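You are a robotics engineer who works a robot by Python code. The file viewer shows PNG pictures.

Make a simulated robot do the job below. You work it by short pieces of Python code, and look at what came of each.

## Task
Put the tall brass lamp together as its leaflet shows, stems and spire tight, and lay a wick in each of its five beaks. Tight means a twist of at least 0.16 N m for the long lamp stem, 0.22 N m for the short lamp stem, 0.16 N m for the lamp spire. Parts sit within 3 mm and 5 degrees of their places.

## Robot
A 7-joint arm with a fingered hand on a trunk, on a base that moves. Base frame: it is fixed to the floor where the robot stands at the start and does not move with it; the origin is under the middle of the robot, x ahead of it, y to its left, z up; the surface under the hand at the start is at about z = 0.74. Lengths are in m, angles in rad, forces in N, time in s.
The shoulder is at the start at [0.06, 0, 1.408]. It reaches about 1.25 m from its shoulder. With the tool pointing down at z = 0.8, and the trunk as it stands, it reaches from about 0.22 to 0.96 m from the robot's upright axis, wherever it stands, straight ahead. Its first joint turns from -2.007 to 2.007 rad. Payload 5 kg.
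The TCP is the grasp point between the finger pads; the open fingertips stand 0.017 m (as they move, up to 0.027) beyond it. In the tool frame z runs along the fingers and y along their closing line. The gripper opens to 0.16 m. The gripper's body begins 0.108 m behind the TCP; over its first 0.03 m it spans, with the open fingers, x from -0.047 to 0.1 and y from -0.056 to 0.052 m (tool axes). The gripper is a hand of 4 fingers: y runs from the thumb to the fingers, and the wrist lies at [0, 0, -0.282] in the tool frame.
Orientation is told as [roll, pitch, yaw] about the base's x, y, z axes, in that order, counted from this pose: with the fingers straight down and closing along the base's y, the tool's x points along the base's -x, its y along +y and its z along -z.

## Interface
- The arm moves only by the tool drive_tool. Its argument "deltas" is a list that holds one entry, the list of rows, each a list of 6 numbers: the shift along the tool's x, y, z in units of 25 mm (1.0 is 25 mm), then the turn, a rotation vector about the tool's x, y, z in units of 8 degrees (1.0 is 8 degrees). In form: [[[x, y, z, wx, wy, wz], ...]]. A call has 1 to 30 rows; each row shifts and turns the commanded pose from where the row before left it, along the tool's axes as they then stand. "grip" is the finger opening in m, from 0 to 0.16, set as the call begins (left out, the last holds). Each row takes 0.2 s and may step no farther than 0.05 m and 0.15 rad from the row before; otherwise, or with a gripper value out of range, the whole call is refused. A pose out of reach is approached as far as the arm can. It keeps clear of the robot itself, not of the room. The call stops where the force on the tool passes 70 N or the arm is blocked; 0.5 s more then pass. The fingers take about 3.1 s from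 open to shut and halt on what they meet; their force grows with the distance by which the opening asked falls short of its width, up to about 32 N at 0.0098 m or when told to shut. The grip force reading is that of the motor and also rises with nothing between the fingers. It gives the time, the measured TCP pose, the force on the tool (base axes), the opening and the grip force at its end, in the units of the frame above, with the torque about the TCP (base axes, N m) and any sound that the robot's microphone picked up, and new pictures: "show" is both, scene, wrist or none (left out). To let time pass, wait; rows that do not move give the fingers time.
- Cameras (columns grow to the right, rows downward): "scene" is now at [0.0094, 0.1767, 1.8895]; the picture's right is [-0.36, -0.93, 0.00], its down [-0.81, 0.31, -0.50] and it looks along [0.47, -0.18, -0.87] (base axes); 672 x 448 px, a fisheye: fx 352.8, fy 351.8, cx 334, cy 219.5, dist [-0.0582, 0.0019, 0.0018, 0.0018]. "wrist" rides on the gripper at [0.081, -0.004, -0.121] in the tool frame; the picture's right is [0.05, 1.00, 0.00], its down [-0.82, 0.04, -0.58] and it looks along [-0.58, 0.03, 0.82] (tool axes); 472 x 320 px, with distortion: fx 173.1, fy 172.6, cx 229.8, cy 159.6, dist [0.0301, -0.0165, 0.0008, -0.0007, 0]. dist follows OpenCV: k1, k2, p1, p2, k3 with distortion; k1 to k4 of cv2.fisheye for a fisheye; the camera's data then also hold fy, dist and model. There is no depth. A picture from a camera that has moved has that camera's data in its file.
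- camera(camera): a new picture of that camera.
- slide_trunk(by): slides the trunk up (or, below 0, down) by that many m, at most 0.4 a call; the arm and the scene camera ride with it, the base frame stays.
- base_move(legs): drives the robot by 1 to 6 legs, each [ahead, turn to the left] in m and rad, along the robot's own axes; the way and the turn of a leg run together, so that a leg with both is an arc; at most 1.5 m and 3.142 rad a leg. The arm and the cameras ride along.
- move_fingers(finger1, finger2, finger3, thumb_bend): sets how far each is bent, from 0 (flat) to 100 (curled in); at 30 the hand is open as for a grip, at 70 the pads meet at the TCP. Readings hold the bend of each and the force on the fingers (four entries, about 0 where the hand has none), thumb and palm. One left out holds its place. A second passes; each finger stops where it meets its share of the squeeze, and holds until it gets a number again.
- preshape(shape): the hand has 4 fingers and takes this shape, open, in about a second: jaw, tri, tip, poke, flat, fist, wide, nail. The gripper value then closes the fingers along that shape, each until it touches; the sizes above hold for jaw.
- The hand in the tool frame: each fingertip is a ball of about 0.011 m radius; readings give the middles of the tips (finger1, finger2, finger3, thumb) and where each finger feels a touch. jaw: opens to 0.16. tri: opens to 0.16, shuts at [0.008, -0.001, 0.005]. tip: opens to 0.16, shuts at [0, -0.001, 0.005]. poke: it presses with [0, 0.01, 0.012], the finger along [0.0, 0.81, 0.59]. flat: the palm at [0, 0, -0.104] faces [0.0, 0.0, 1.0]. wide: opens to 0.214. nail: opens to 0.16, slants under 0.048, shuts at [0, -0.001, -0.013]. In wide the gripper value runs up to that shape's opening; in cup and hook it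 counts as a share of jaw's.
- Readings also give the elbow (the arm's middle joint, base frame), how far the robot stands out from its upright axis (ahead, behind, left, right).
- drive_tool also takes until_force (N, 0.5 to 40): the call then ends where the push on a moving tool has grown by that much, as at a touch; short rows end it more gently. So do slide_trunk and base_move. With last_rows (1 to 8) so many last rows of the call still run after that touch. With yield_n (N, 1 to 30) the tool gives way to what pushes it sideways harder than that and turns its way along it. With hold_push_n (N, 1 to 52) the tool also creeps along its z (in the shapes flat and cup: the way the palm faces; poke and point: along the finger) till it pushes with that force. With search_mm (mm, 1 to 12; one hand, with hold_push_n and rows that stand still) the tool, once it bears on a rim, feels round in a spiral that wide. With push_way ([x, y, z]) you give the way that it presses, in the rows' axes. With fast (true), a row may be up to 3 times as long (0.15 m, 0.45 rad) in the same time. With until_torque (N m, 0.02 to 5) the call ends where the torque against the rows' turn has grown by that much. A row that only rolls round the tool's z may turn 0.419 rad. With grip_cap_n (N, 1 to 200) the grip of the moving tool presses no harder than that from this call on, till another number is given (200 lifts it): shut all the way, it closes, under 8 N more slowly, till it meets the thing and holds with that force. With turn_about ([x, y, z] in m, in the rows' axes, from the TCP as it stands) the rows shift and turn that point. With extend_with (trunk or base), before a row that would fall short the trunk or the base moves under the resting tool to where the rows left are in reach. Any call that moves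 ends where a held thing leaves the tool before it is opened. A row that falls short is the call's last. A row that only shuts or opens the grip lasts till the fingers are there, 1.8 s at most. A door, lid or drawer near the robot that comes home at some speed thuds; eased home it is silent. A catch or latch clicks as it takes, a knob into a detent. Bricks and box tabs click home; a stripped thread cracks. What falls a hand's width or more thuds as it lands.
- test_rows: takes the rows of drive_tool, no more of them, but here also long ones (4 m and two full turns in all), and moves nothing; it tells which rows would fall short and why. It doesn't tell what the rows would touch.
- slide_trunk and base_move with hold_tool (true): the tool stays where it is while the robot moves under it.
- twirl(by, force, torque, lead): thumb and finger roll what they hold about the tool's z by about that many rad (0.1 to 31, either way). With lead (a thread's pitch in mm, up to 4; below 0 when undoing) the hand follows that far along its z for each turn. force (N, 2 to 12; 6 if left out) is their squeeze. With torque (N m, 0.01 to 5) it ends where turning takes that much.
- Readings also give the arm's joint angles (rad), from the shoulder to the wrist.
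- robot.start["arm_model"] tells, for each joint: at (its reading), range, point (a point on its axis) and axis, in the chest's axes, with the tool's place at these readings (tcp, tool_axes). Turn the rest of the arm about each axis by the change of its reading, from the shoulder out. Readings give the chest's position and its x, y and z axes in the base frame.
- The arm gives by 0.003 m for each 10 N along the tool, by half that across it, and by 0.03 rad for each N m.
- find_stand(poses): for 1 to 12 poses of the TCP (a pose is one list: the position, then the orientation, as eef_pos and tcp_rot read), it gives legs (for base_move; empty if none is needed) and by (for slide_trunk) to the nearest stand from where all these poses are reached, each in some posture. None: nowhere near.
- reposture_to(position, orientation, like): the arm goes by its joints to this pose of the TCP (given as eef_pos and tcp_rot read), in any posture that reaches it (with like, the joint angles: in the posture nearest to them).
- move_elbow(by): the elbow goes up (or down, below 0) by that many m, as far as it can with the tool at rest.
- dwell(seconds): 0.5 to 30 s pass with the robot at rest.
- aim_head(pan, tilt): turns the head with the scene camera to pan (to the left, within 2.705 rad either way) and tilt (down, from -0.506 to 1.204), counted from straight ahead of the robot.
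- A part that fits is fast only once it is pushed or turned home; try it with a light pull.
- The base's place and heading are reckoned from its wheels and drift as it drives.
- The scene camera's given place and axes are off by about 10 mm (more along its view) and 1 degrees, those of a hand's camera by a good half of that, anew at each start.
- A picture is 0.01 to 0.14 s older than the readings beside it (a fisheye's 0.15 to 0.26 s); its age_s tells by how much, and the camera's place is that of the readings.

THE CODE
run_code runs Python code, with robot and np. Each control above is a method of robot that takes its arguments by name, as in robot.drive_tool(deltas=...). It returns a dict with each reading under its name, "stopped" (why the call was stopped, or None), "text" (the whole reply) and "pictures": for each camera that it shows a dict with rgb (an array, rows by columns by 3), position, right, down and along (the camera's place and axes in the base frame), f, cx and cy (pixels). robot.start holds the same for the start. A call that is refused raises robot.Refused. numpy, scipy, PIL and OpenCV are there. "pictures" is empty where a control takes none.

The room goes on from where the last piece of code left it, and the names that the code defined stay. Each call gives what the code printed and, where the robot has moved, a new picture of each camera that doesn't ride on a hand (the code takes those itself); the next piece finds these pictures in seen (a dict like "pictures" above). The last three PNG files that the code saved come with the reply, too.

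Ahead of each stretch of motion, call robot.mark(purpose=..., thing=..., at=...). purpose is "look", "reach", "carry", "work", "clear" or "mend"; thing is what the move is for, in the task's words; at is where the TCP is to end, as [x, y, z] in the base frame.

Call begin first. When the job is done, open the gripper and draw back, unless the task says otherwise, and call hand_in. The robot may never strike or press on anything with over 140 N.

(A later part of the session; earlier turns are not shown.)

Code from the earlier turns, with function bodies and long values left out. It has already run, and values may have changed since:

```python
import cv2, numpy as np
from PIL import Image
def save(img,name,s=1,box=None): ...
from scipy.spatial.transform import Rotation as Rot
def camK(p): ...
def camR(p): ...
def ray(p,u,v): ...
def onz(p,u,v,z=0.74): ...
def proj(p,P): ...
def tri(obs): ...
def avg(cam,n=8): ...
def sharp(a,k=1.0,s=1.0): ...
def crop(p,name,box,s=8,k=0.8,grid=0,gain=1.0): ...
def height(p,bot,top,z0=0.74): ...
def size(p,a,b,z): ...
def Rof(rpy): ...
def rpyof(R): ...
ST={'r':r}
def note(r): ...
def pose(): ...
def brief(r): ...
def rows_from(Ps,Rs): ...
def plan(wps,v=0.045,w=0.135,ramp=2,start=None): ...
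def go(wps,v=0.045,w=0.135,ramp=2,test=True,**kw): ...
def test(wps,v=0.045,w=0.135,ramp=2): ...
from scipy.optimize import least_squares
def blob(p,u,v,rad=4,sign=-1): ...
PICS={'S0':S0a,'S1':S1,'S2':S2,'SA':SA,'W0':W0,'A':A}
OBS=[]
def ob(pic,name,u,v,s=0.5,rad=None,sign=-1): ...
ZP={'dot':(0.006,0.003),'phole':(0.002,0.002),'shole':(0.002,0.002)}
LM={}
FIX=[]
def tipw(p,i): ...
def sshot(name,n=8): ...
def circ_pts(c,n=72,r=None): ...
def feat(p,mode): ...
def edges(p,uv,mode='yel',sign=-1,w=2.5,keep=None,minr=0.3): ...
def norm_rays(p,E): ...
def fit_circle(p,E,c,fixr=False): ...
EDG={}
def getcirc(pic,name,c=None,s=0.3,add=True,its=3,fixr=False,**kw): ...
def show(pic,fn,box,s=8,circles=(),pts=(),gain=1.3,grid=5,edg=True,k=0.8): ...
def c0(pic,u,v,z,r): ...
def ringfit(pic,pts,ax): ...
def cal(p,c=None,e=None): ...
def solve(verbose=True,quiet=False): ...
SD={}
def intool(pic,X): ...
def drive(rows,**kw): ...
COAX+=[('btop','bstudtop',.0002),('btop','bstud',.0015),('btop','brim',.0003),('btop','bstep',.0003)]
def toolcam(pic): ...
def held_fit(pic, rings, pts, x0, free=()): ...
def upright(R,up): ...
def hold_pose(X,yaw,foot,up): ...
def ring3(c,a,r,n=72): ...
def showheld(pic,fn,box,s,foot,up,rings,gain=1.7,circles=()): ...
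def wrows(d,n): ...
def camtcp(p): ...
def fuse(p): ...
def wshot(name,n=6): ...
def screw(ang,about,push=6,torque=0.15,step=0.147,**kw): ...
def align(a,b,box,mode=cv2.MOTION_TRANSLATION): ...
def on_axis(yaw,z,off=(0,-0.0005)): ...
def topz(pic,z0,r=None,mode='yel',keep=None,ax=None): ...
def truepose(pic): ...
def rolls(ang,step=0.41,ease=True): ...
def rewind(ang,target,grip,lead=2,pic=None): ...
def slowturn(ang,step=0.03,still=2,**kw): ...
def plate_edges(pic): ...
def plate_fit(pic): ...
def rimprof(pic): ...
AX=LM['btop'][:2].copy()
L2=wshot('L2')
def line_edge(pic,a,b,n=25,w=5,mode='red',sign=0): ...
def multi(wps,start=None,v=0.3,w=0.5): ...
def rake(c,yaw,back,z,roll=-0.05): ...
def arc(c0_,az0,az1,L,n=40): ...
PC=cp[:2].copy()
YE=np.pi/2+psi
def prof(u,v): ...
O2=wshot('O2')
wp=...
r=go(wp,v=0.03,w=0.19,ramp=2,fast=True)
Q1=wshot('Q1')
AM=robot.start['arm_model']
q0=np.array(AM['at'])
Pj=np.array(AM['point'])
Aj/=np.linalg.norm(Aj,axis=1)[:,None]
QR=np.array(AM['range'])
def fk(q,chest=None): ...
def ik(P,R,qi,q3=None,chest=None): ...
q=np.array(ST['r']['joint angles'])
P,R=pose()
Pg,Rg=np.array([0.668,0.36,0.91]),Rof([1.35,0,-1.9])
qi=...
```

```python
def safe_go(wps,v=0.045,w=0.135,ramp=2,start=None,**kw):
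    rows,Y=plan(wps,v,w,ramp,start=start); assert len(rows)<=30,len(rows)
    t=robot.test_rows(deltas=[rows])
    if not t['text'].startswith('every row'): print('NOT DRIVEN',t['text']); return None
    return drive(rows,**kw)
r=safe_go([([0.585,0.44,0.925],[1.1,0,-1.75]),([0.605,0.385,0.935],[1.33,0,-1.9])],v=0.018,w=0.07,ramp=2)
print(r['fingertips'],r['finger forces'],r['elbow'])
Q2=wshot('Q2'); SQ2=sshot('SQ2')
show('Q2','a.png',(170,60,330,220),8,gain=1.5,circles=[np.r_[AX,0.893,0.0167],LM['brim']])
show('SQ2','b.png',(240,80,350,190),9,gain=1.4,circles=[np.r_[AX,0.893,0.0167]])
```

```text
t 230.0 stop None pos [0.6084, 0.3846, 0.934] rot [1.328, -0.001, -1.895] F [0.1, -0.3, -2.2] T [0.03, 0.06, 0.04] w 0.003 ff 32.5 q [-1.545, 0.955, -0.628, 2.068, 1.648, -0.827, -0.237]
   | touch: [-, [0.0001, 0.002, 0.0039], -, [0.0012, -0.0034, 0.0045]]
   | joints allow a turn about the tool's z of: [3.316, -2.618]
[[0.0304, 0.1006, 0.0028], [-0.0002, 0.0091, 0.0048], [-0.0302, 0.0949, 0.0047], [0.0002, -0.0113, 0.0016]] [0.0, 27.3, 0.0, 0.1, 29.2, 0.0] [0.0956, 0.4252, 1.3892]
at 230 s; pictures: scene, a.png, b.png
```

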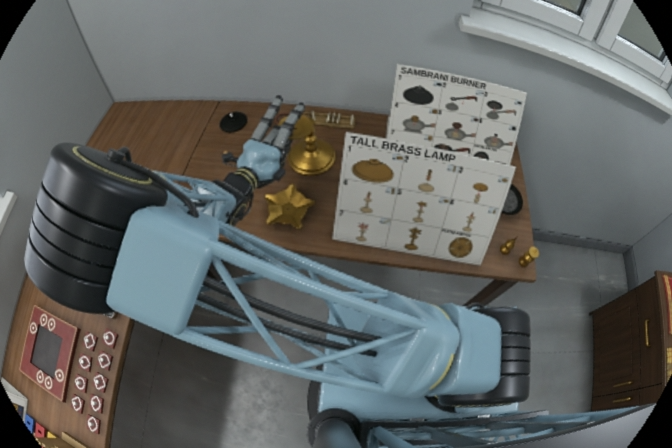

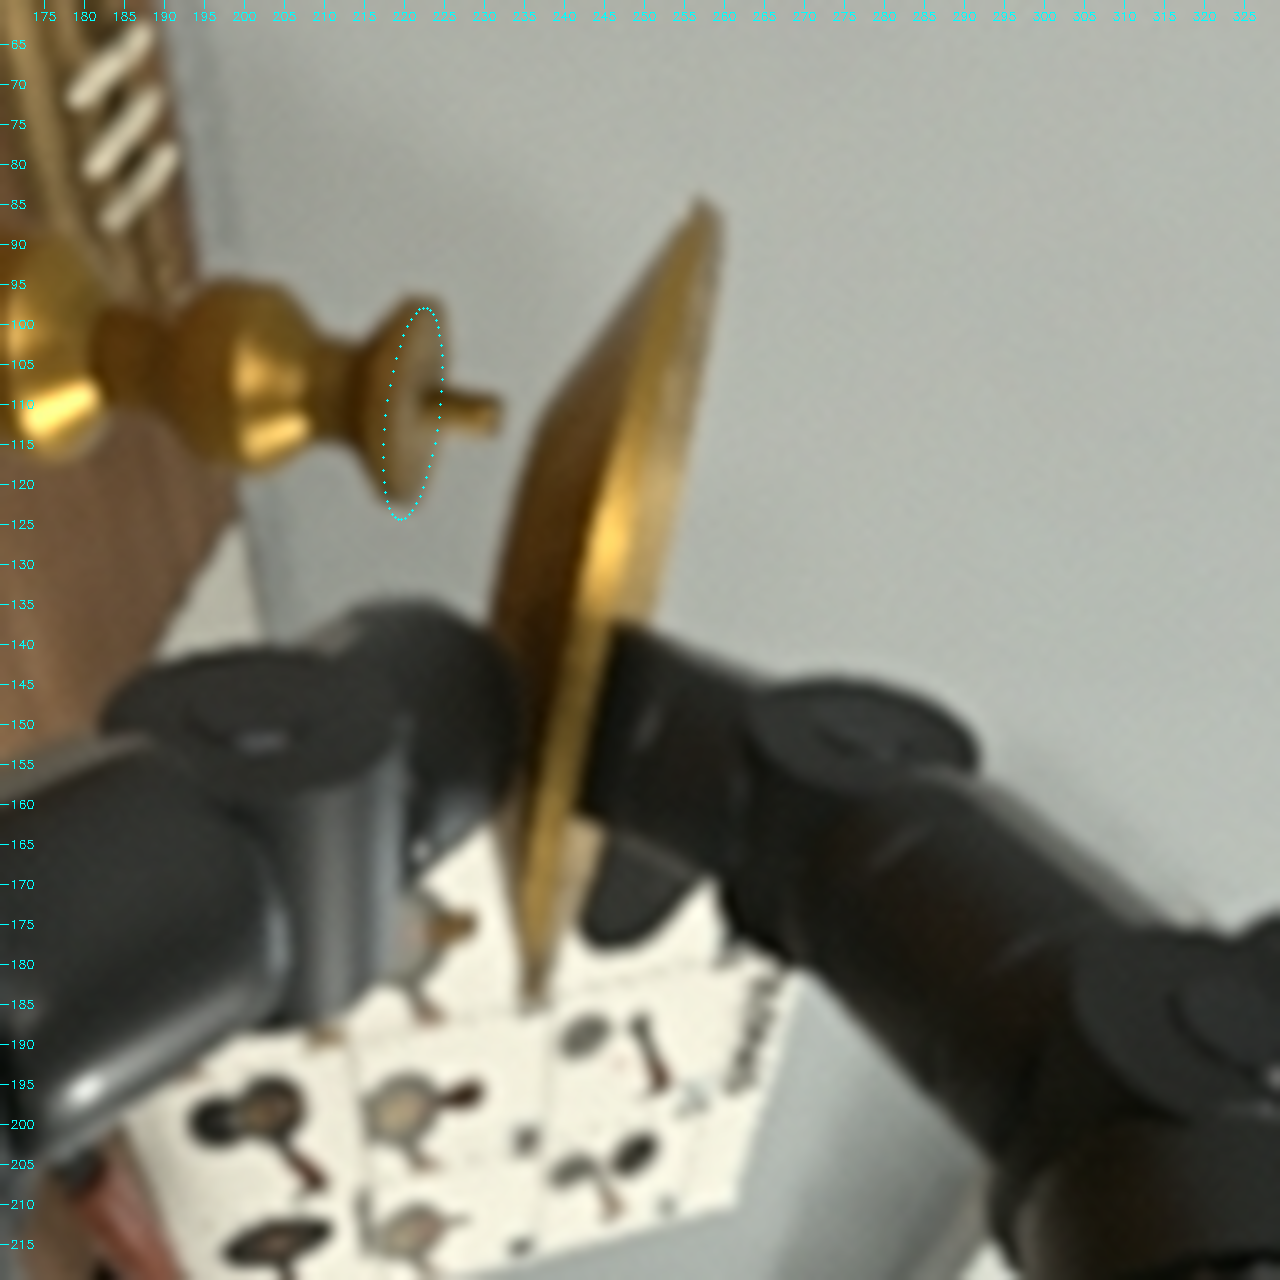

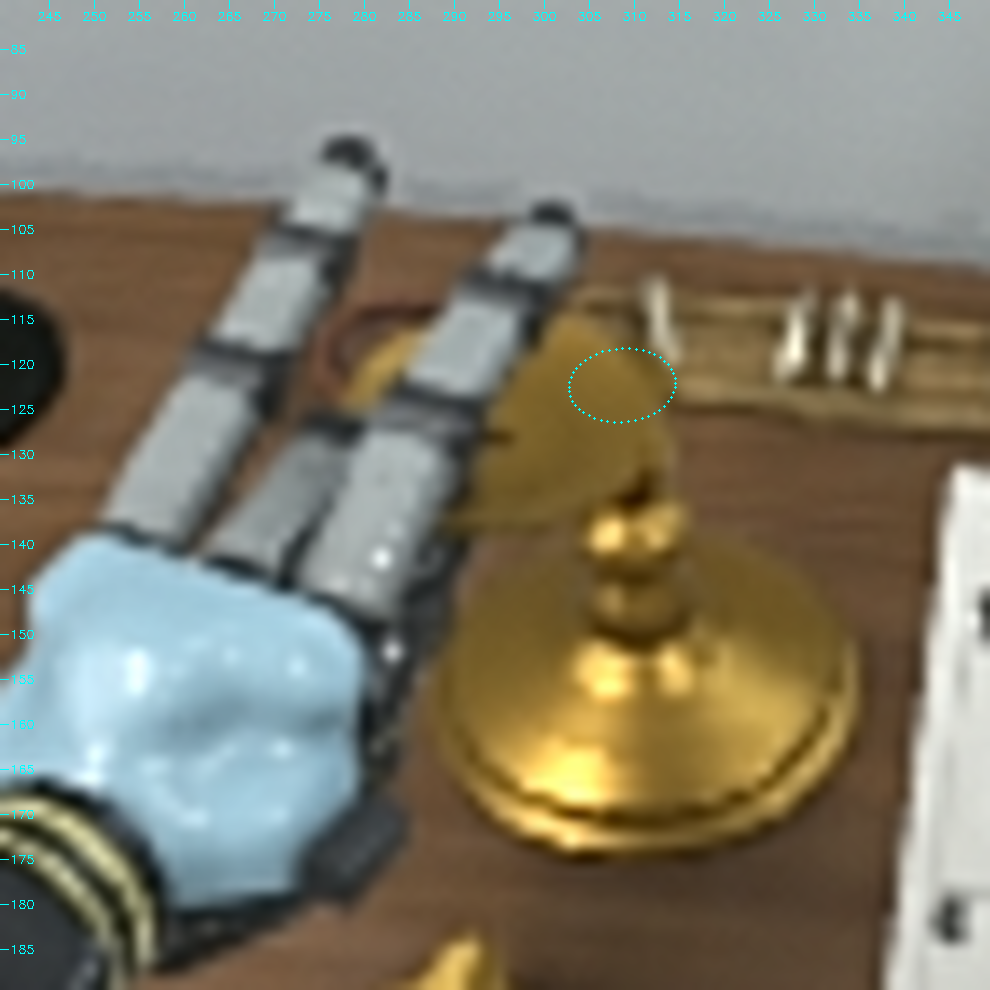

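```python
from scipy.spatial import ConvexHull
def basis(a):
    e1=np.cross(a,[1.,0,0]) if abs(a[0])<.8 else np.cross(a,[0,1.,0]); e1/=np.linalg.norm(e1); return e1,np.cross(a,e1)
def ring3(c,a,r,n=72):
    e1,e2=basis(a); t=np.linspace(0,2*np.pi,n,endpoint=False); return c+r*(np.cos(t)[:,None]*e1+np.sin(t)[:,None]*e2)
def hull2(cam,c,a,prof,n=240):
    uv=np.vstack([proj(cam,ring3(c+s*a,a,r,n)) for r,s in prof]); return ConvexHull(uv),uv
def sdist(h,E): return (E@h.equations[:,:2].T+h.equations[:,2]).max(1)
def hull_samples(h,uv,step=1.5):
    V=uv[h.vertices]; V=np.vstack([V,V[:1]]); L=np.r_[0,np.cumsum(np.linalg.norm(np.diff(V,axis=0),axis=1))]; t=np.arange(0,L[-1],step)
    return np.c_[np.interp(t,L,V[:,0]),np.interp(t,L,V[:,1])]
def blue(p): return p['f32'][...,2]
_feat=feat
def feat(p,mode): return p['f32'][...,2] if mode=='blue' else _feat(p,mode)
PROF=np.array([[0.017,0],[0.0474,0.0122],[0.0461,0.0153]])
def upv(x,a0): e1,e2=basis(a0); a=a0+x[0]*e1+x[1]*e2; return a/np.linalg.norm(a)
def sil_fit(pic,c,a,prof,keep,w=(4,2,1.5),mode='blue',sign=1,cam=None,minr=0.5):
    cam=toolcam(pic) if cam is None else cam
    for ww in w:
        h,uv=hull2(cam,c,a,prof); E=edges(PICS[pic],hull_samples(h,uv),mode=mode,sign=sign,w=ww,keep=keep,minr=minr)
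        s=least_squares(lambda x:sdist(hull2(cam,c+x[:3],upv(x[3:],a),prof)[0],E),np.zeros(5),loss='cauchy',f_scale=.4,x_scale=[.001]*3+[.02]*2,diff_step=None,jac=lambda x:numjac(lambda y:sdist(hull2(cam,c+y[:3],upv(y[3:],a),prof)[0],E),x,[1e-4]*3+[2e-3]*2))
        c=c+s.x[:3]; a=upv(s.x[3:],a)
    EDG[pic,'sil']=E; sd=np.sqrt(np.diag(np.linalg.pinv(s.jac.T@s.jac)))*0.3*np.sqrt(len(E)/15)
    print(pic,'c',c,'up',a,'n',len(E),'med',np.median(np.abs(s.fun)).round(2),'sd',sd); return c,a,E
def numjac(f,x,h):
    return np.stack([(f(x+np.eye(len(x))[i]*h[i])-f(x-np.eye(len(x))[i]*h[i]))/(2*h[i]) for i in range(len(x))],1)
def showsil(pic,fn,box,s,items,gain=1.5,circles=(),pts=()):
    show(pic,fn,box,s,gain=gain,circles=circles,pts=pts); im=np.array(Image.open(fn))
    for cam,c,a,prof in items:
        for r_,ss in prof:
            for e in proj(cam,ring3(c+ss*a,a,r_,90)): cv2.circle(im,(int((e[0]-box[0]+.5)*s),int((e[1]-box[1]+.5)*s)),1,(0,255,0),-1)
    Image.fromarray(im).save(fn)
keepQ=lambda q:(q[1]<133) or (165<q[1] and q[0]<240)
a0=np.array([0,np.cos(.24),-np.sin(.24)]); c0_=np.array([0,-0.001,0.041])
cq,aq,Eq=sil_fit('Q2',c0_,a0,PROF,keepQ,w=(6,3,2,1.5))
P,R=Q2['tcp']; print('world up',R@aq,'centre',P+R@cq)
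showsil('Q2','a.png',(215,75,280,195),11,[(toolcam('Q2'),cq,aq,PROF)])
# shape check on the table views
for k in('O2',):
    cam=cal(PICS[k]); co_,ao_,Eo=sil_fit(k,np.r_[PC[0],PC[1]-.0015,0.7402+.0153],np.array([0,0,-1.]),PROF,lambda q:q[0]<252.5-(q[1]-76)*0.125,cam=cam)
    showsil(k,'b.png',(220,65,270,180),11,[(cam,co_,ao_,PROF)])
```

```text
Q2 c [-0.0037  0.0003  0.0471] up [-0.0501  0.9681 -0.2457] n 82 med 0.13 sd [0.0006 0.0002 0.0015 0.005  0.0061]
world up [-0.0216 -0.0453  0.9987] centre [0.6498 0.3659 0.9226]
O2 c [0.4044 0.5766 0.7562] up [ 0.0632  0.0435 -0.9971] n 60 med 0.18 sd [0.0037 0.0024 0.0007 0.0124 0.0259]
at 230 s; pictures: a.png, b.png
```

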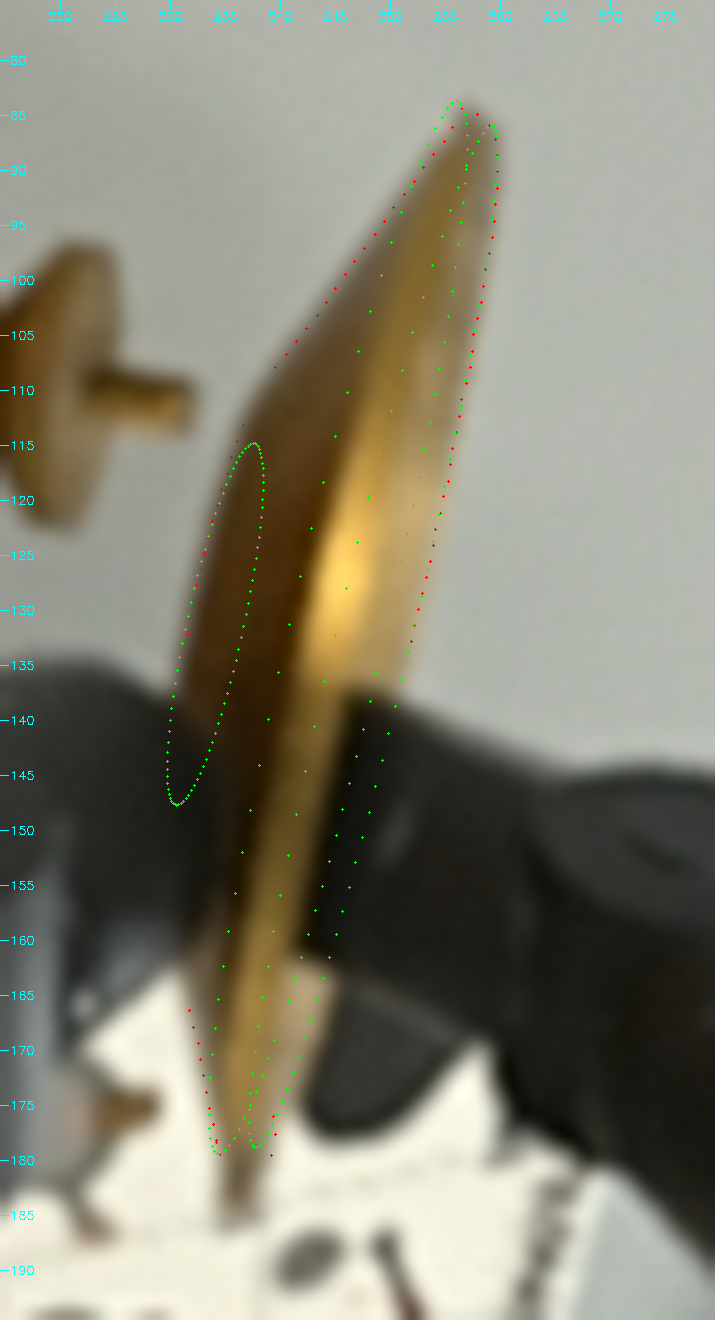

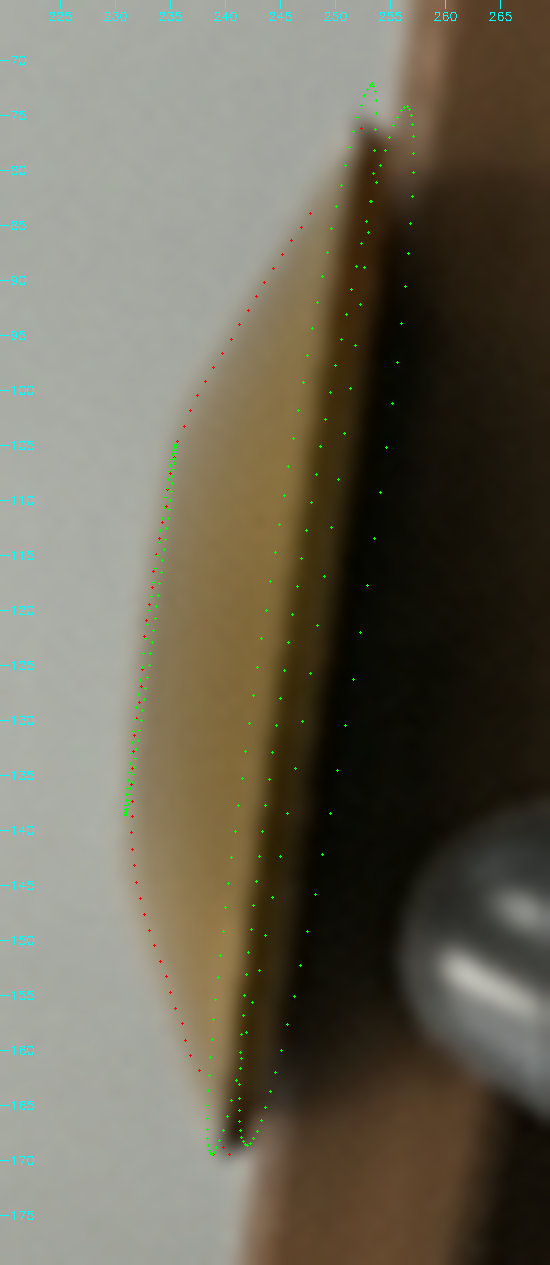

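```python
cam=cal(O2); Eo2=np.vstack([Eo]+[[(252.3,75.7),(240.3,169.6)]]*6)
def mkprof(x): return np.array([[x[0],0],[x[1],x[2]],[0.0467,x[3]],[0.0456,x[3]+0.003]])
def fo(x):
    pr_=mkprof(x[3:]); return np.r_[sdist(hull2(cam,np.array([x[0],x[1],x[2]]),np.array([0,0,-1.]),pr_)[0],Eo2),(x[2]-pr_[3,1]-0.7402)/.001*.3]
s=least_squares(fo,[PC[0],PC[1]-.0015,0.7555,0.014,0.0225,0.0017,0.0122],jac=lambda x:numjac(fo,x,[1e-4]*7),x_scale=.001,loss='cauchy',f_scale=.4)
PROF=mkprof(s.x[3:]); print(s.x,PROF,np.median(np.abs(s.fun)))
showsil('O2','b.png',(220,65,270,180),11,[(cam,s.x[:3],np.array([0,0,-1.]),PROF)])
def sil_fit2(pic,c,a,prof,keep,ends,w=(3,2,1.5),mode='blue',sign=1):
    cam=toolcam(pic); E=np.zeros((0,2)); 
    for ww in w:
        h,uv=hull2(cam,c,a,prof); E=edges(PICS[pic],hull_samples(h,uv),mode=mode,sign=sign,w=ww,keep=keep,minr=.5)
        def f(y):
            h,uv=hull2(cam,c+y[:3],upv(y[3:],a),prof); return np.r_[sdist(h,E),[(uv[:,1].min()-ends[0])]*6,[(uv[:,1].max()-ends[1])]*6]
        s=least_squares(f,np.zeros(5),loss='soft_l1',f_scale=.4,x_scale=[.001]*3+[.02]*2,jac=lambda x:numjac(f,x,[1e-4]*3+[2e-3]*2))
        c=c+s.x[:3]; a=upv(s.x[3:],a)
    EDG[pic,'sil']=E; print(pic,'c',c,'up',a,'n',len(E),'med',np.median(np.abs(s.fun)).round(2),'ends',s.fun[[-7,-1]].round(2)); return c,a
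cq,aq=sil_fit2('Q2',np.array([0,-0.001,0.040]),np.array([0,np.cos(.24),-np.sin(.24)]),PROF,keepQ,(83.9,185.9))
P,R=Q2['tcp']; print('world up',R@aq,'centre',P+R@cq)
showsil('Q2','a.png',(215,75,280,195),11,[(toolcam('Q2'),cq,aq,PROF)])
show('Q2','c.png',(0,0,472,320),3,gain=1.4,grid=20,circles=[LM['brim'],LM['btop']],edg=False)
```

```text
[0.4073 0.5794 0.755  0.021  0.0243 0.0011 0.0124] [[0.021  0.    ]
 [0.0243 0.0011]
 [0.0467 0.0124]
 [0.0456 0.0154]] 0.056993785658278284
Q2 c [-0.001  -0.0004  0.034 ] up [-0.0378  0.9772 -0.2091] n 89 med 0.14 ends [ 0.14 -0.05]
world up [ 0.018  -0.0457  0.9988] centre [0.6384 0.3726 0.9251]
at 230 s; pictures: b.png, a.png, c.png
```

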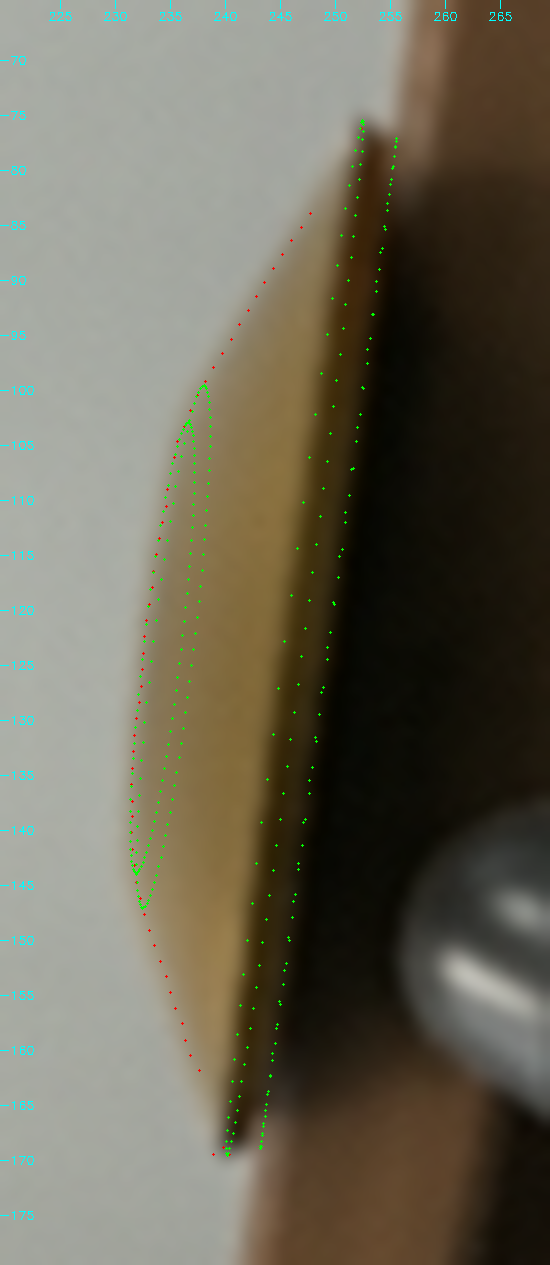

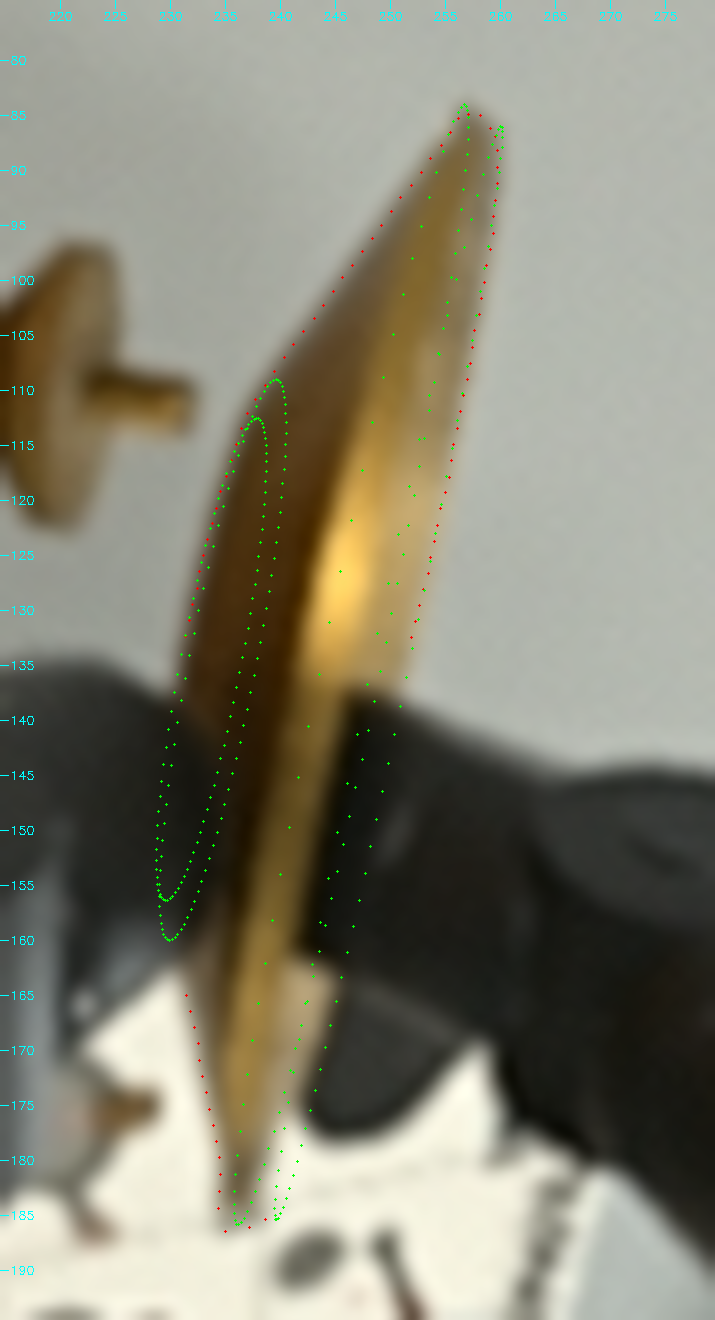

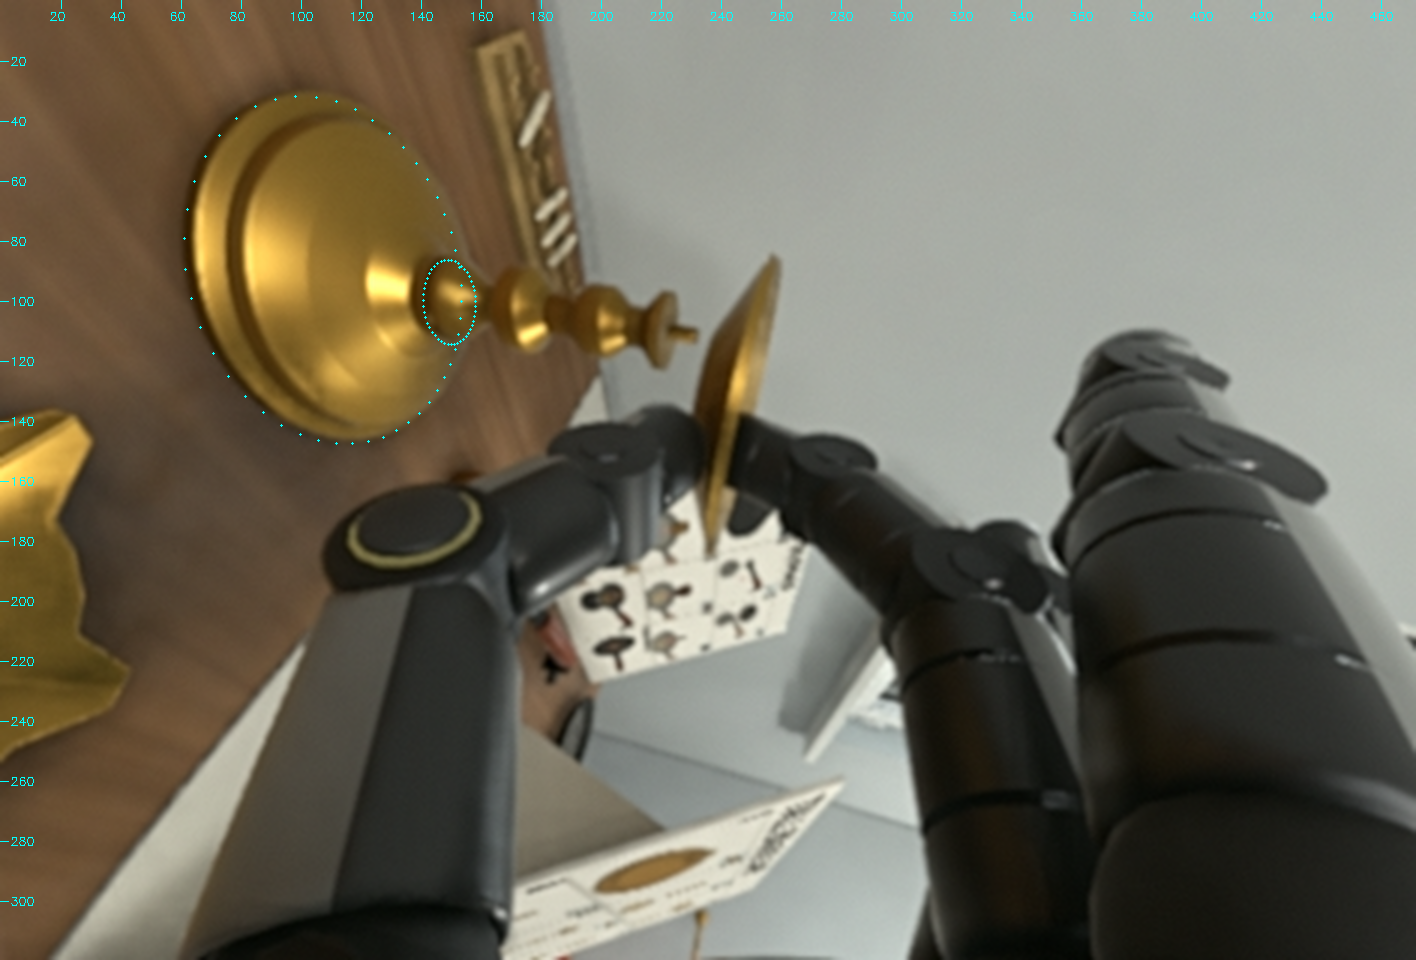

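```python
ob('Q2','stud2',232,111.5,.4); ob('Q1','stud2',274.5,196,.8); ob('L2','stud2',238.3,57.5,.7)
ob('Q2','top2c',221.7,109.8,.5)
LM['top2']=np.r_[AX,0.893,0.0167]
getcirc('L2','top2',mode='gray',sign=0,w=3)
for k in('SK1','SQ1','SL2'):
    ob(k,'stud2hl',*blob(PICS[k],308.5,121.3,2,1),.4); ob(k,'dot',*blob(PICS[k],224.7,152.5,3,1),.4); 
    getcirc(k,'brim2',c=LM['brim'],mode='yel',w=2.5,s=.5,keep=lambda q:q[1]>146)
getcirc('L2','brim2',c=LM['brim'],mode='yel',w=4,keep=lambda q:not(q[1]>92 and q[0]>240))
ob('L2','shole',*blob(L2,374.3,30,5),.4); ob('Q1','shole',*blob(Q1,94,185.6,5),.4)
COAX+=[('top2','stud2',.0002),('top2','top2c',.0002),('top2','brim2',.0004),('top2','stud2hl',.002)]
FIX[:]=[('top2',3,0.0167,.0002)]
ZP['phole']=(0.005,0.003); ZP['shole']=(0.004,0.003)
for n,uv in zip(('w1m','w2m','w3m','w4m'),((177.7,39.5),(183.3,67.7),(185,76.3),(187,83))): ob('Q2',n,*uv,.6)
solve(); 
for n in('stud2','top2c','stud2hl'): print(n,LM[n],SD[n])
```

```text
L2 top2 [0.7003 0.3497 0.893  0.0168] 64
SK1 brim2 [0.6999 0.3483 0.7423 0.075 ] 49
SQ1 brim2 [0.6982 0.3472 0.7423 0.0739] 48
SL2 brim2 [0.6995 0.3482 0.7423 0.0748] 48
L2 brim2 [0.7    0.3499 0.7423 0.0748] 50
  e A [ 0.001   0.0005  0.0007  0.0002 -0.0011  0.0009]
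  e B [-0.0002  0.      0.0001  0.0001  0.0004 -0.    ]
  e C [-0.0004 -0.0008 -0.0003 -0.0001  0.0008  0.0003]
  e D [ 0.0005  0.0001 -0.0007 -0.0011  0.0014  0.    ]
  e F1 [-0.0004  0.0005 -0.0001  0.0007 -0.0001  0.0008]
  e G1 [-0.     -0.0001 -0.0009 -0.0002 -0.0004 -0.0002]
  e G2 [-0.0002 -0.0008 -0.0006 -0.0006 -0.0001 -0.0002]
  e G3 [ 0.0001  0.0003 -0.0004  0.0001 -0.0003 -0.0005]
  e H1 [ 0.     -0.0002 -0.0002  0.0006  0.0002 -0.0001]
  e I1 [ 0.0014 -0.0005  0.0003 -0.0005 -0.0009  0.    ]
  e I2 [ 0.0007  0.0002  0.0002  0.0001 -0.0005  0.    ]
  e K1 [-0.0004 -0.0001  0.0003 -0.0001  0.0003 -0.0001]
  e L2 [ 0.0029 -0.0033  0.0008  0.0004  0.0007 -0.001 ]
  e M3 [-0.0001 -0.0001 -0.0001 -0.0001  0.      0.    ]
  e Q1 [-0.0002 -0.0008  0.0004 -0.001   0.0006  0.0005]
  e Q2 [-0.0002  0.0004 -0.001   0.0002  0.0019 -0.0001]
  e W0 [ 0.0001 -0.0002  0.0002 -0.0001 -0.0003 -0.0004]
  res L2 stud2 [ 3.38 -0.49]
  res L2 shole [1.48 1.01]
  res Q2 stud2 [-0.11  2.34]
  res Q2 top2c [-14.56  -5.58]
  res SQ1 dot [-2.11  5.21]
  tip SA [-1.51 -0.71]
  tip SA [-0.66  0.6 ]
  tip SA [0.98 0.85]
  tip A [ 0.91 -1.57]
  tip A [-1.86 -1.03]
  tip D [-3.05  0.78]
  tip D [3.01 1.94]
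  circ C prim 47 rms 0.44
  circ D prim 46 rms 0.59
  circ H1 prim 72 rms 0.35
  circ SQ1 brim2 48 rms 0.47
scene [-0.0066  0.0084 -0.0003 -0.0156  0.0105  0.002 ]
wrist [-0.0053  0.0015  0.0082  0.0041  0.0011 -0.0142] +- [0.0004 0.0007 0.0008 0.0018 0.0015 0.0018]
zt 0.7401 0.0006 cost 1332.2
brim [0.7002 0.3483 0.7422 0.0749] [0.0003 0.0003 0.0009 0.0002]
brim2 [0.7032 0.3464 0.7399 0.0755] [0.0012 0.0008 0.0019 0.0004]
btop [0.7003 0.3483 0.7894 0.0187] [0.0004 0.0003 0.0012 0.0002]
lfoot [0.5667 0.5465 0.7419 0.0181] [0.0005 0.0006 0.0014 0.0003]
ltop [0.5667 0.5465 0.8438 0.0167] [0.0004 0.0006 0.001  0.0001]
prim [0.7144 0.5118 0.7511 0.0466] [0.0004 0.0003 0.0009 0.0002]
top2 [0.704  0.3457 0.8982 0.0165] [0.0012 0.0008 0.0027 0.0002]
stud2 [0.7013 0.3462 0.905 ] [0.0017 0.0009 0.0011]
top2c [0.7541 0.315  0.8483] [0.1497 0.1141 0.0819]
stud2hl [0.4817 0.3066 1.1204] [0.2684 0.0506 0.2731]
at 230 s; pictures: none, as the robot has not moved
```

```python
OBS[:]=[o for o in OBS if not(o[0]=='SQ1' and o[1]=='dot')]
LM['top2c']=np.r_[AX,0.893]; LM['stud2hl']=np.r_[AX,0.899]; LM['stud2']=np.r_[AX,0.905]; LM['top2']=np.r_[AX,0.893,0.0167]; LM['brim2']=LM['brim'].copy()
for k in('L2','Q1','Q2','SK1','SQ1','SL2'): PICS[k]['e']=np.zeros(6)
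solve(False,True); solve()
for n in('stud2','top2c','stud2hl'): print(n,LM[n],SD[n])
```

```text
scene [-0.0043  0.011   0.0018 -0.0129  0.007   0.0015]
wrist [-0.0046  0.0026  0.0074  0.0055  0.0007 -0.0135] +- [0.0004 0.0006 0.0007 0.0017 0.0015 0.0017]
zt 0.7403 0.0006 cost 93.3
  e A [ 0.0006  0.0005  0.001  -0.0003 -0.001   0.0008]
  e B [-0.      0.0002  0.0002  0.0001  0.0004  0.    ]
  e C [-0.0002 -0.0006 -0.0002 -0.0001  0.0008  0.0003]
  e D [ 0.0006  0.0002 -0.0007 -0.0011  0.0012  0.0002]
  e F1 [-0.0002  0.0005  0.      0.0009  0.      0.0005]
  e G1 [-0.     -0.0001 -0.0008 -0.0002 -0.0003 -0.0004]
  e G2 [-0.0002 -0.0007 -0.0005 -0.0006  0.0001 -0.0004]
  e G3 [ 0.0001  0.0003 -0.0003  0.0001 -0.0001 -0.0007]
  e H1 [-0.0002  0.0005 -0.0001  0.0012  0.0004 -0.0005]
  e I1 [ 0.0005 -0.      0.0003 -0.0001 -0.0004  0.    ]
  e I2 [-0.      0.0008  0.0002  0.0004 -0.      0.    ]
  e K1 [-0.0003 -0.0001  0.0003 -0.0002  0.0002 -0.0002]
  e L2 [-0.0001 -0.0003  0.     -0.0007  0.      0.0003]
  e M3 [ 0.     -0.0001 -0.0001 -0.      0.     -0.    ]
  e Q1 [-0.0002 -0.0006  0.0003 -0.0006  0.0002 -0.0001]
  e Q2 [-0.0002 -0.0003 -0.0001 -0.0001  0.0002 -0.0004]
  e W0 [ 0.0001 -0.0001  0.0001 -0.0001 -0.0002 -0.0003]
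  tip SA [-1.39 -0.92]
  tip SA [-0.5   0.37]
  tip SA [1.13 0.66]
  tip A [-0.38 -2.78]
  tip A [-2.01 -2.09]
  tip D [-4.01 -0.37]
  tip D [2.46 0.84]
  circ C prim 47 rms 0.43
  circ D prim 46 rms 0.57
scene [-0.0043  0.011   0.0018 -0.0129  0.007   0.0015]
wrist [-0.0046  0.0026  0.0074  0.0055  0.0007 -0.0135] +- [0.0004 0.0006 0.0007 0.0017 0.0015 0.0017]
zt 0.7403 0.0006 cost 93.3
brim [0.6998 0.3487 0.7436 0.0748] [0.0003 0.0003 0.0009 0.0002]
brim2 [0.7001 0.3494 0.7425 0.075 ] [0.0005 0.0005 0.0015 0.0003]
btop [0.6998 0.3487 0.7907 0.0187] [0.0003 0.0003 0.0011 0.0002]
lfoot [0.5664 0.5473 0.7423 0.0182] [0.0004 0.0006 0.0014 0.0003]
ltop [0.5664 0.5472 0.8449 0.0167] [0.0004 0.0005 0.001  0.0001]
prim [0.714  0.5122 0.7523 0.0466] [0.0004 0.0003 0.0009 0.0001]
top2 [0.7003 0.3494 0.8958 0.0167] [0.0005 0.0004 0.0023 0.0002]
stud2 [0.7003 0.3493 0.9072] [0.0005 0.0005 0.0008]
top2c [0.7003 0.3494 0.8934] [0.0006 0.0005 0.001 ]
stud2hl [0.7002 0.3498 0.8974] [0.002  0.001  0.0027]
at 230 s; pictures: none, as the robot has not moved
```

```python
AX=LM['stud2'][:2].copy(); STUD=np.r_[AX,0.9067]
cq,aq=sil_fit2('Q2',cq,aq,PROF,keepQ,(83.9,185.9))
P,R=truepose('Q2'); Rt=upright(R,aq); print(rpyof(Rt))
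T=np.r_[AX,0.9135]-Rt@cq
r=safe_go([(P+(T-P)*0.7+[0,0,0.003],rpyof(Rt)),(T,rpyof(Rt))],v=0.014,w=0.03,ramp=2,start=(P,R))
Q3=wshot('Q3',8); SQ3=sshot('SQ3',12)
showsil('Q3','a.png',(190,70,290,200),10,[(toolcam('Q3'),cq,aq,PROF)],pts=[STUD])
show('SQ3','b.png',(275,90,345,185),12,gain=1.5,circles=[LM['brim2']],pts=[STUD])
```

```text
Q2 c [-0.0012 -0.0002  0.0328] up [-0.0364  0.9774 -0.2081] n 87 med 0.11 ends [ 0.14 -0.05]
[ 1.361  -0.0365 -1.8977]
t 231.9 stop None pos [0.6686, 0.3602, 0.922] rot [1.366, -0.032, -1.906] F [-0.1, -0.2, -2.3] T [0.06, 0.06, 0.01] w 0.0024 ff 32.2 q [-1.456, 1.033, -0.661, 2.007, 1.566, -0.798, -0.215]
   | touch: [-, [-0.0009, 0.002, 0.0043], -, [0.0004, -0.0031, 0.0048]]
   | joints allow a turn about the tool's z of: [3.142, -2.793]
at 232 s; pictures: scene, a.png, b.png
```

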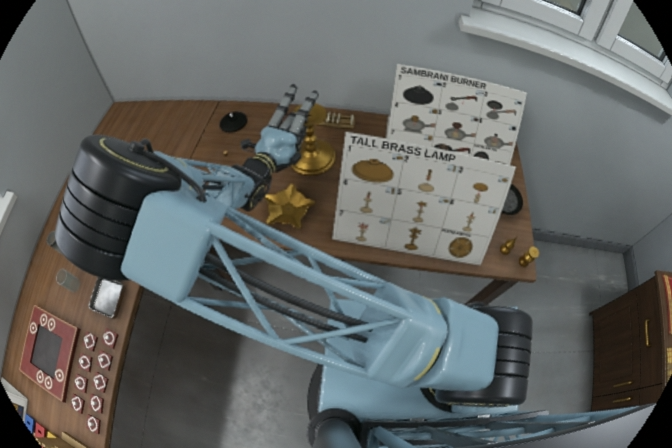

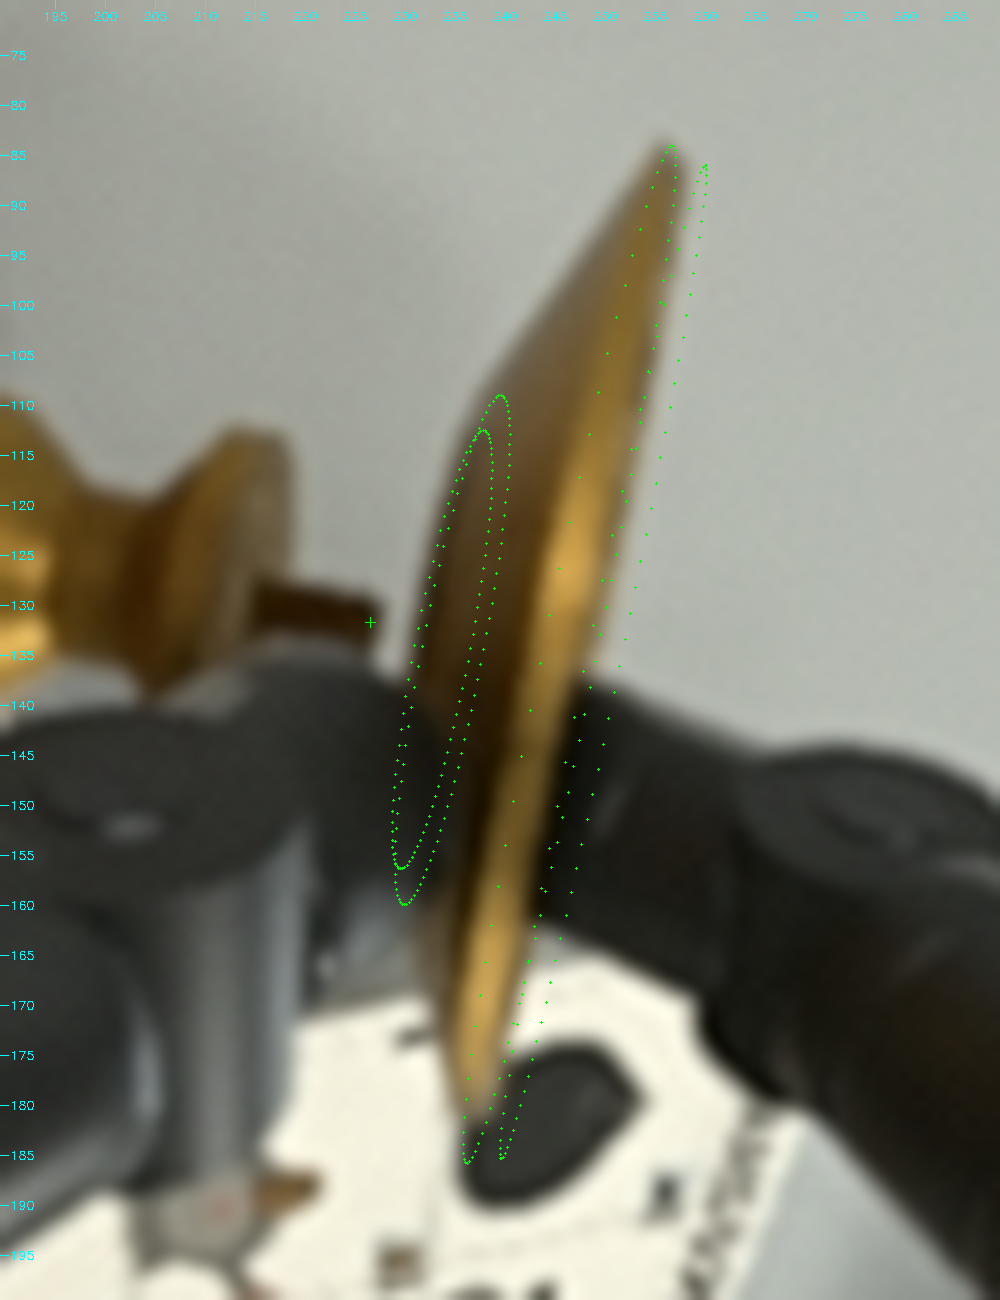

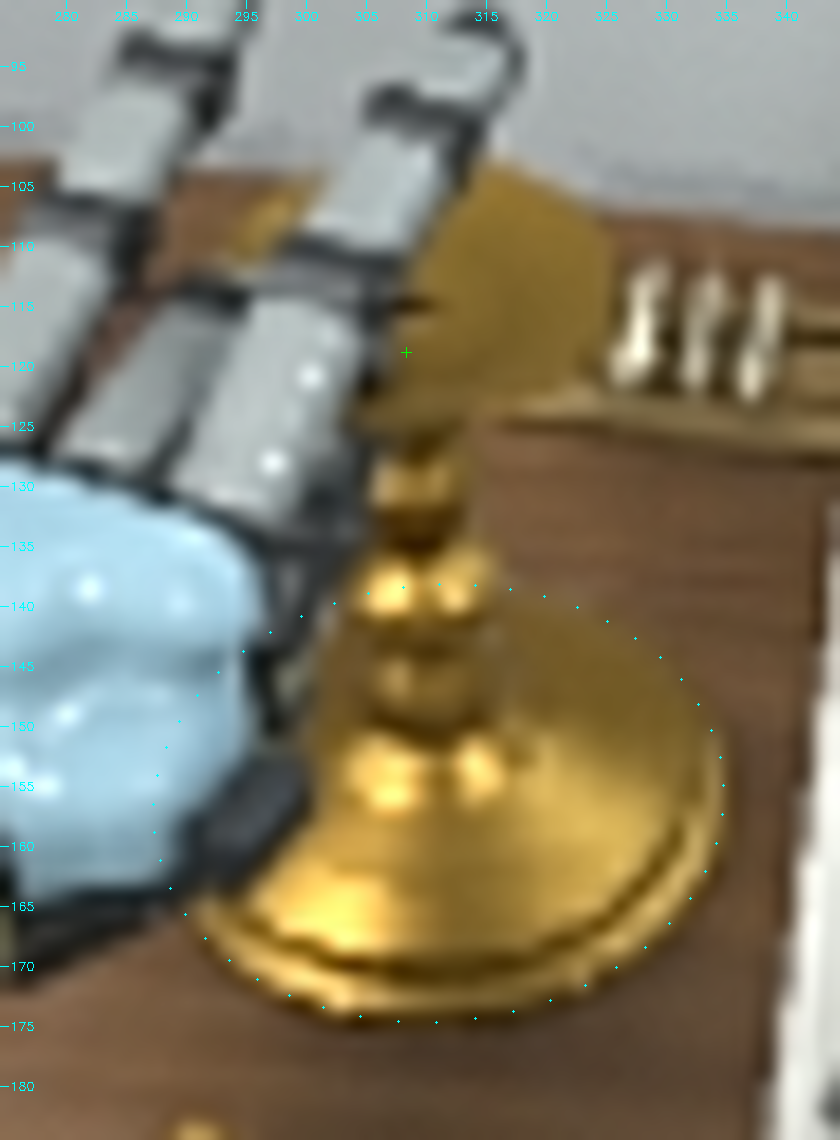

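```python
keepQ=lambda q:(q[1]<133) or (171<q[1]<177 and q[0]<236) or (165<q[1]<173 and q[0]>238)
cq,aq=sil_fit2('Q3',cq+[-0.002,-0.0005,0.005],np.array([-0.03,0.983,-0.18]),PROF,keepQ,(83.8,182.6))
ob('Q3','stud2',227.2,131.8,.4)
getcirc('SQ3','brim2',c=LM['brim2'],mode='yel',w=2.5,s=.5,keep=lambda q:q[1]>146 and (q[0]>303 or q[1]>168))
ob('SQ3','dot',*blob(SQ3,224.7,152.5,3,1),.4)
solve(False,True); STUD=LM['stud2'].copy(); print(STUD,Q3['e'],SQ3['e'])
P,R=truepose('Q3'); print('plate',P+R@cq,'offset',P+R@cq-STUD,'up',R@aq)
cs=getcirc('SQ3','pl',c=np.r_[(P+R@(cq+aq*.015)),0.0461],add=False,mode='yel',w=2.5,fixr=True,keep=lambda q:(q[0]>315 and q[1]<121) or (q[0]<299 and q[1]<110.5))
print('scene rim offset',cs[:3]-STUD)
showsil('Q3','a.png',(190,70,290,200),10,[(toolcam('Q3'),cq,aq,PROF)],pts=[STUD])
show('SQ3','b.png',(285,95,335,150),18,gain=1.5,circles=[np.r_[(P+R@(cq+aq*.015)),0.0461]],pts=[STUD,P+R@(cq+aq*.005),np.r_[STUD[:2],0.865],np.r_[STUD[:2],0.832]])
```

```text
Q3 c [-0.002  -0.001   0.0381] up [-0.0512  0.9819 -0.1825] n 81 med 0.11 ends [ 0.17 -0.04]
SQ3 brim2 [0.7002 0.3491 0.7425 0.075 ] 34
scene [-0.0043  0.0112  0.0018 -0.0128  0.007   0.0015]
wrist [-0.0046  0.0027  0.0074  0.0055  0.0007 -0.0135] +- [0.0004 0.0006 0.0007 0.0016 0.0014 0.0017]
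zt 0.7403 0.0006 cost 93.7
[0.7003 0.3493 0.9073] [-0.     -0.     -0.0001  0.      0.     -0.    ] [-0.      0.     -0.0001 -0.      0.0001  0.0001]
plate [0.7028 0.3463 0.9127] offset [ 0.0024 -0.003   0.0054] up [ 0.0128 -0.0239  0.9996]
SQ3 pl [0.7005 0.3464 0.9277 0.0461] 23
scene rim offset [ 0.0002 -0.003   0.0204]
at 232 s; pictures: a.png, b.png
```

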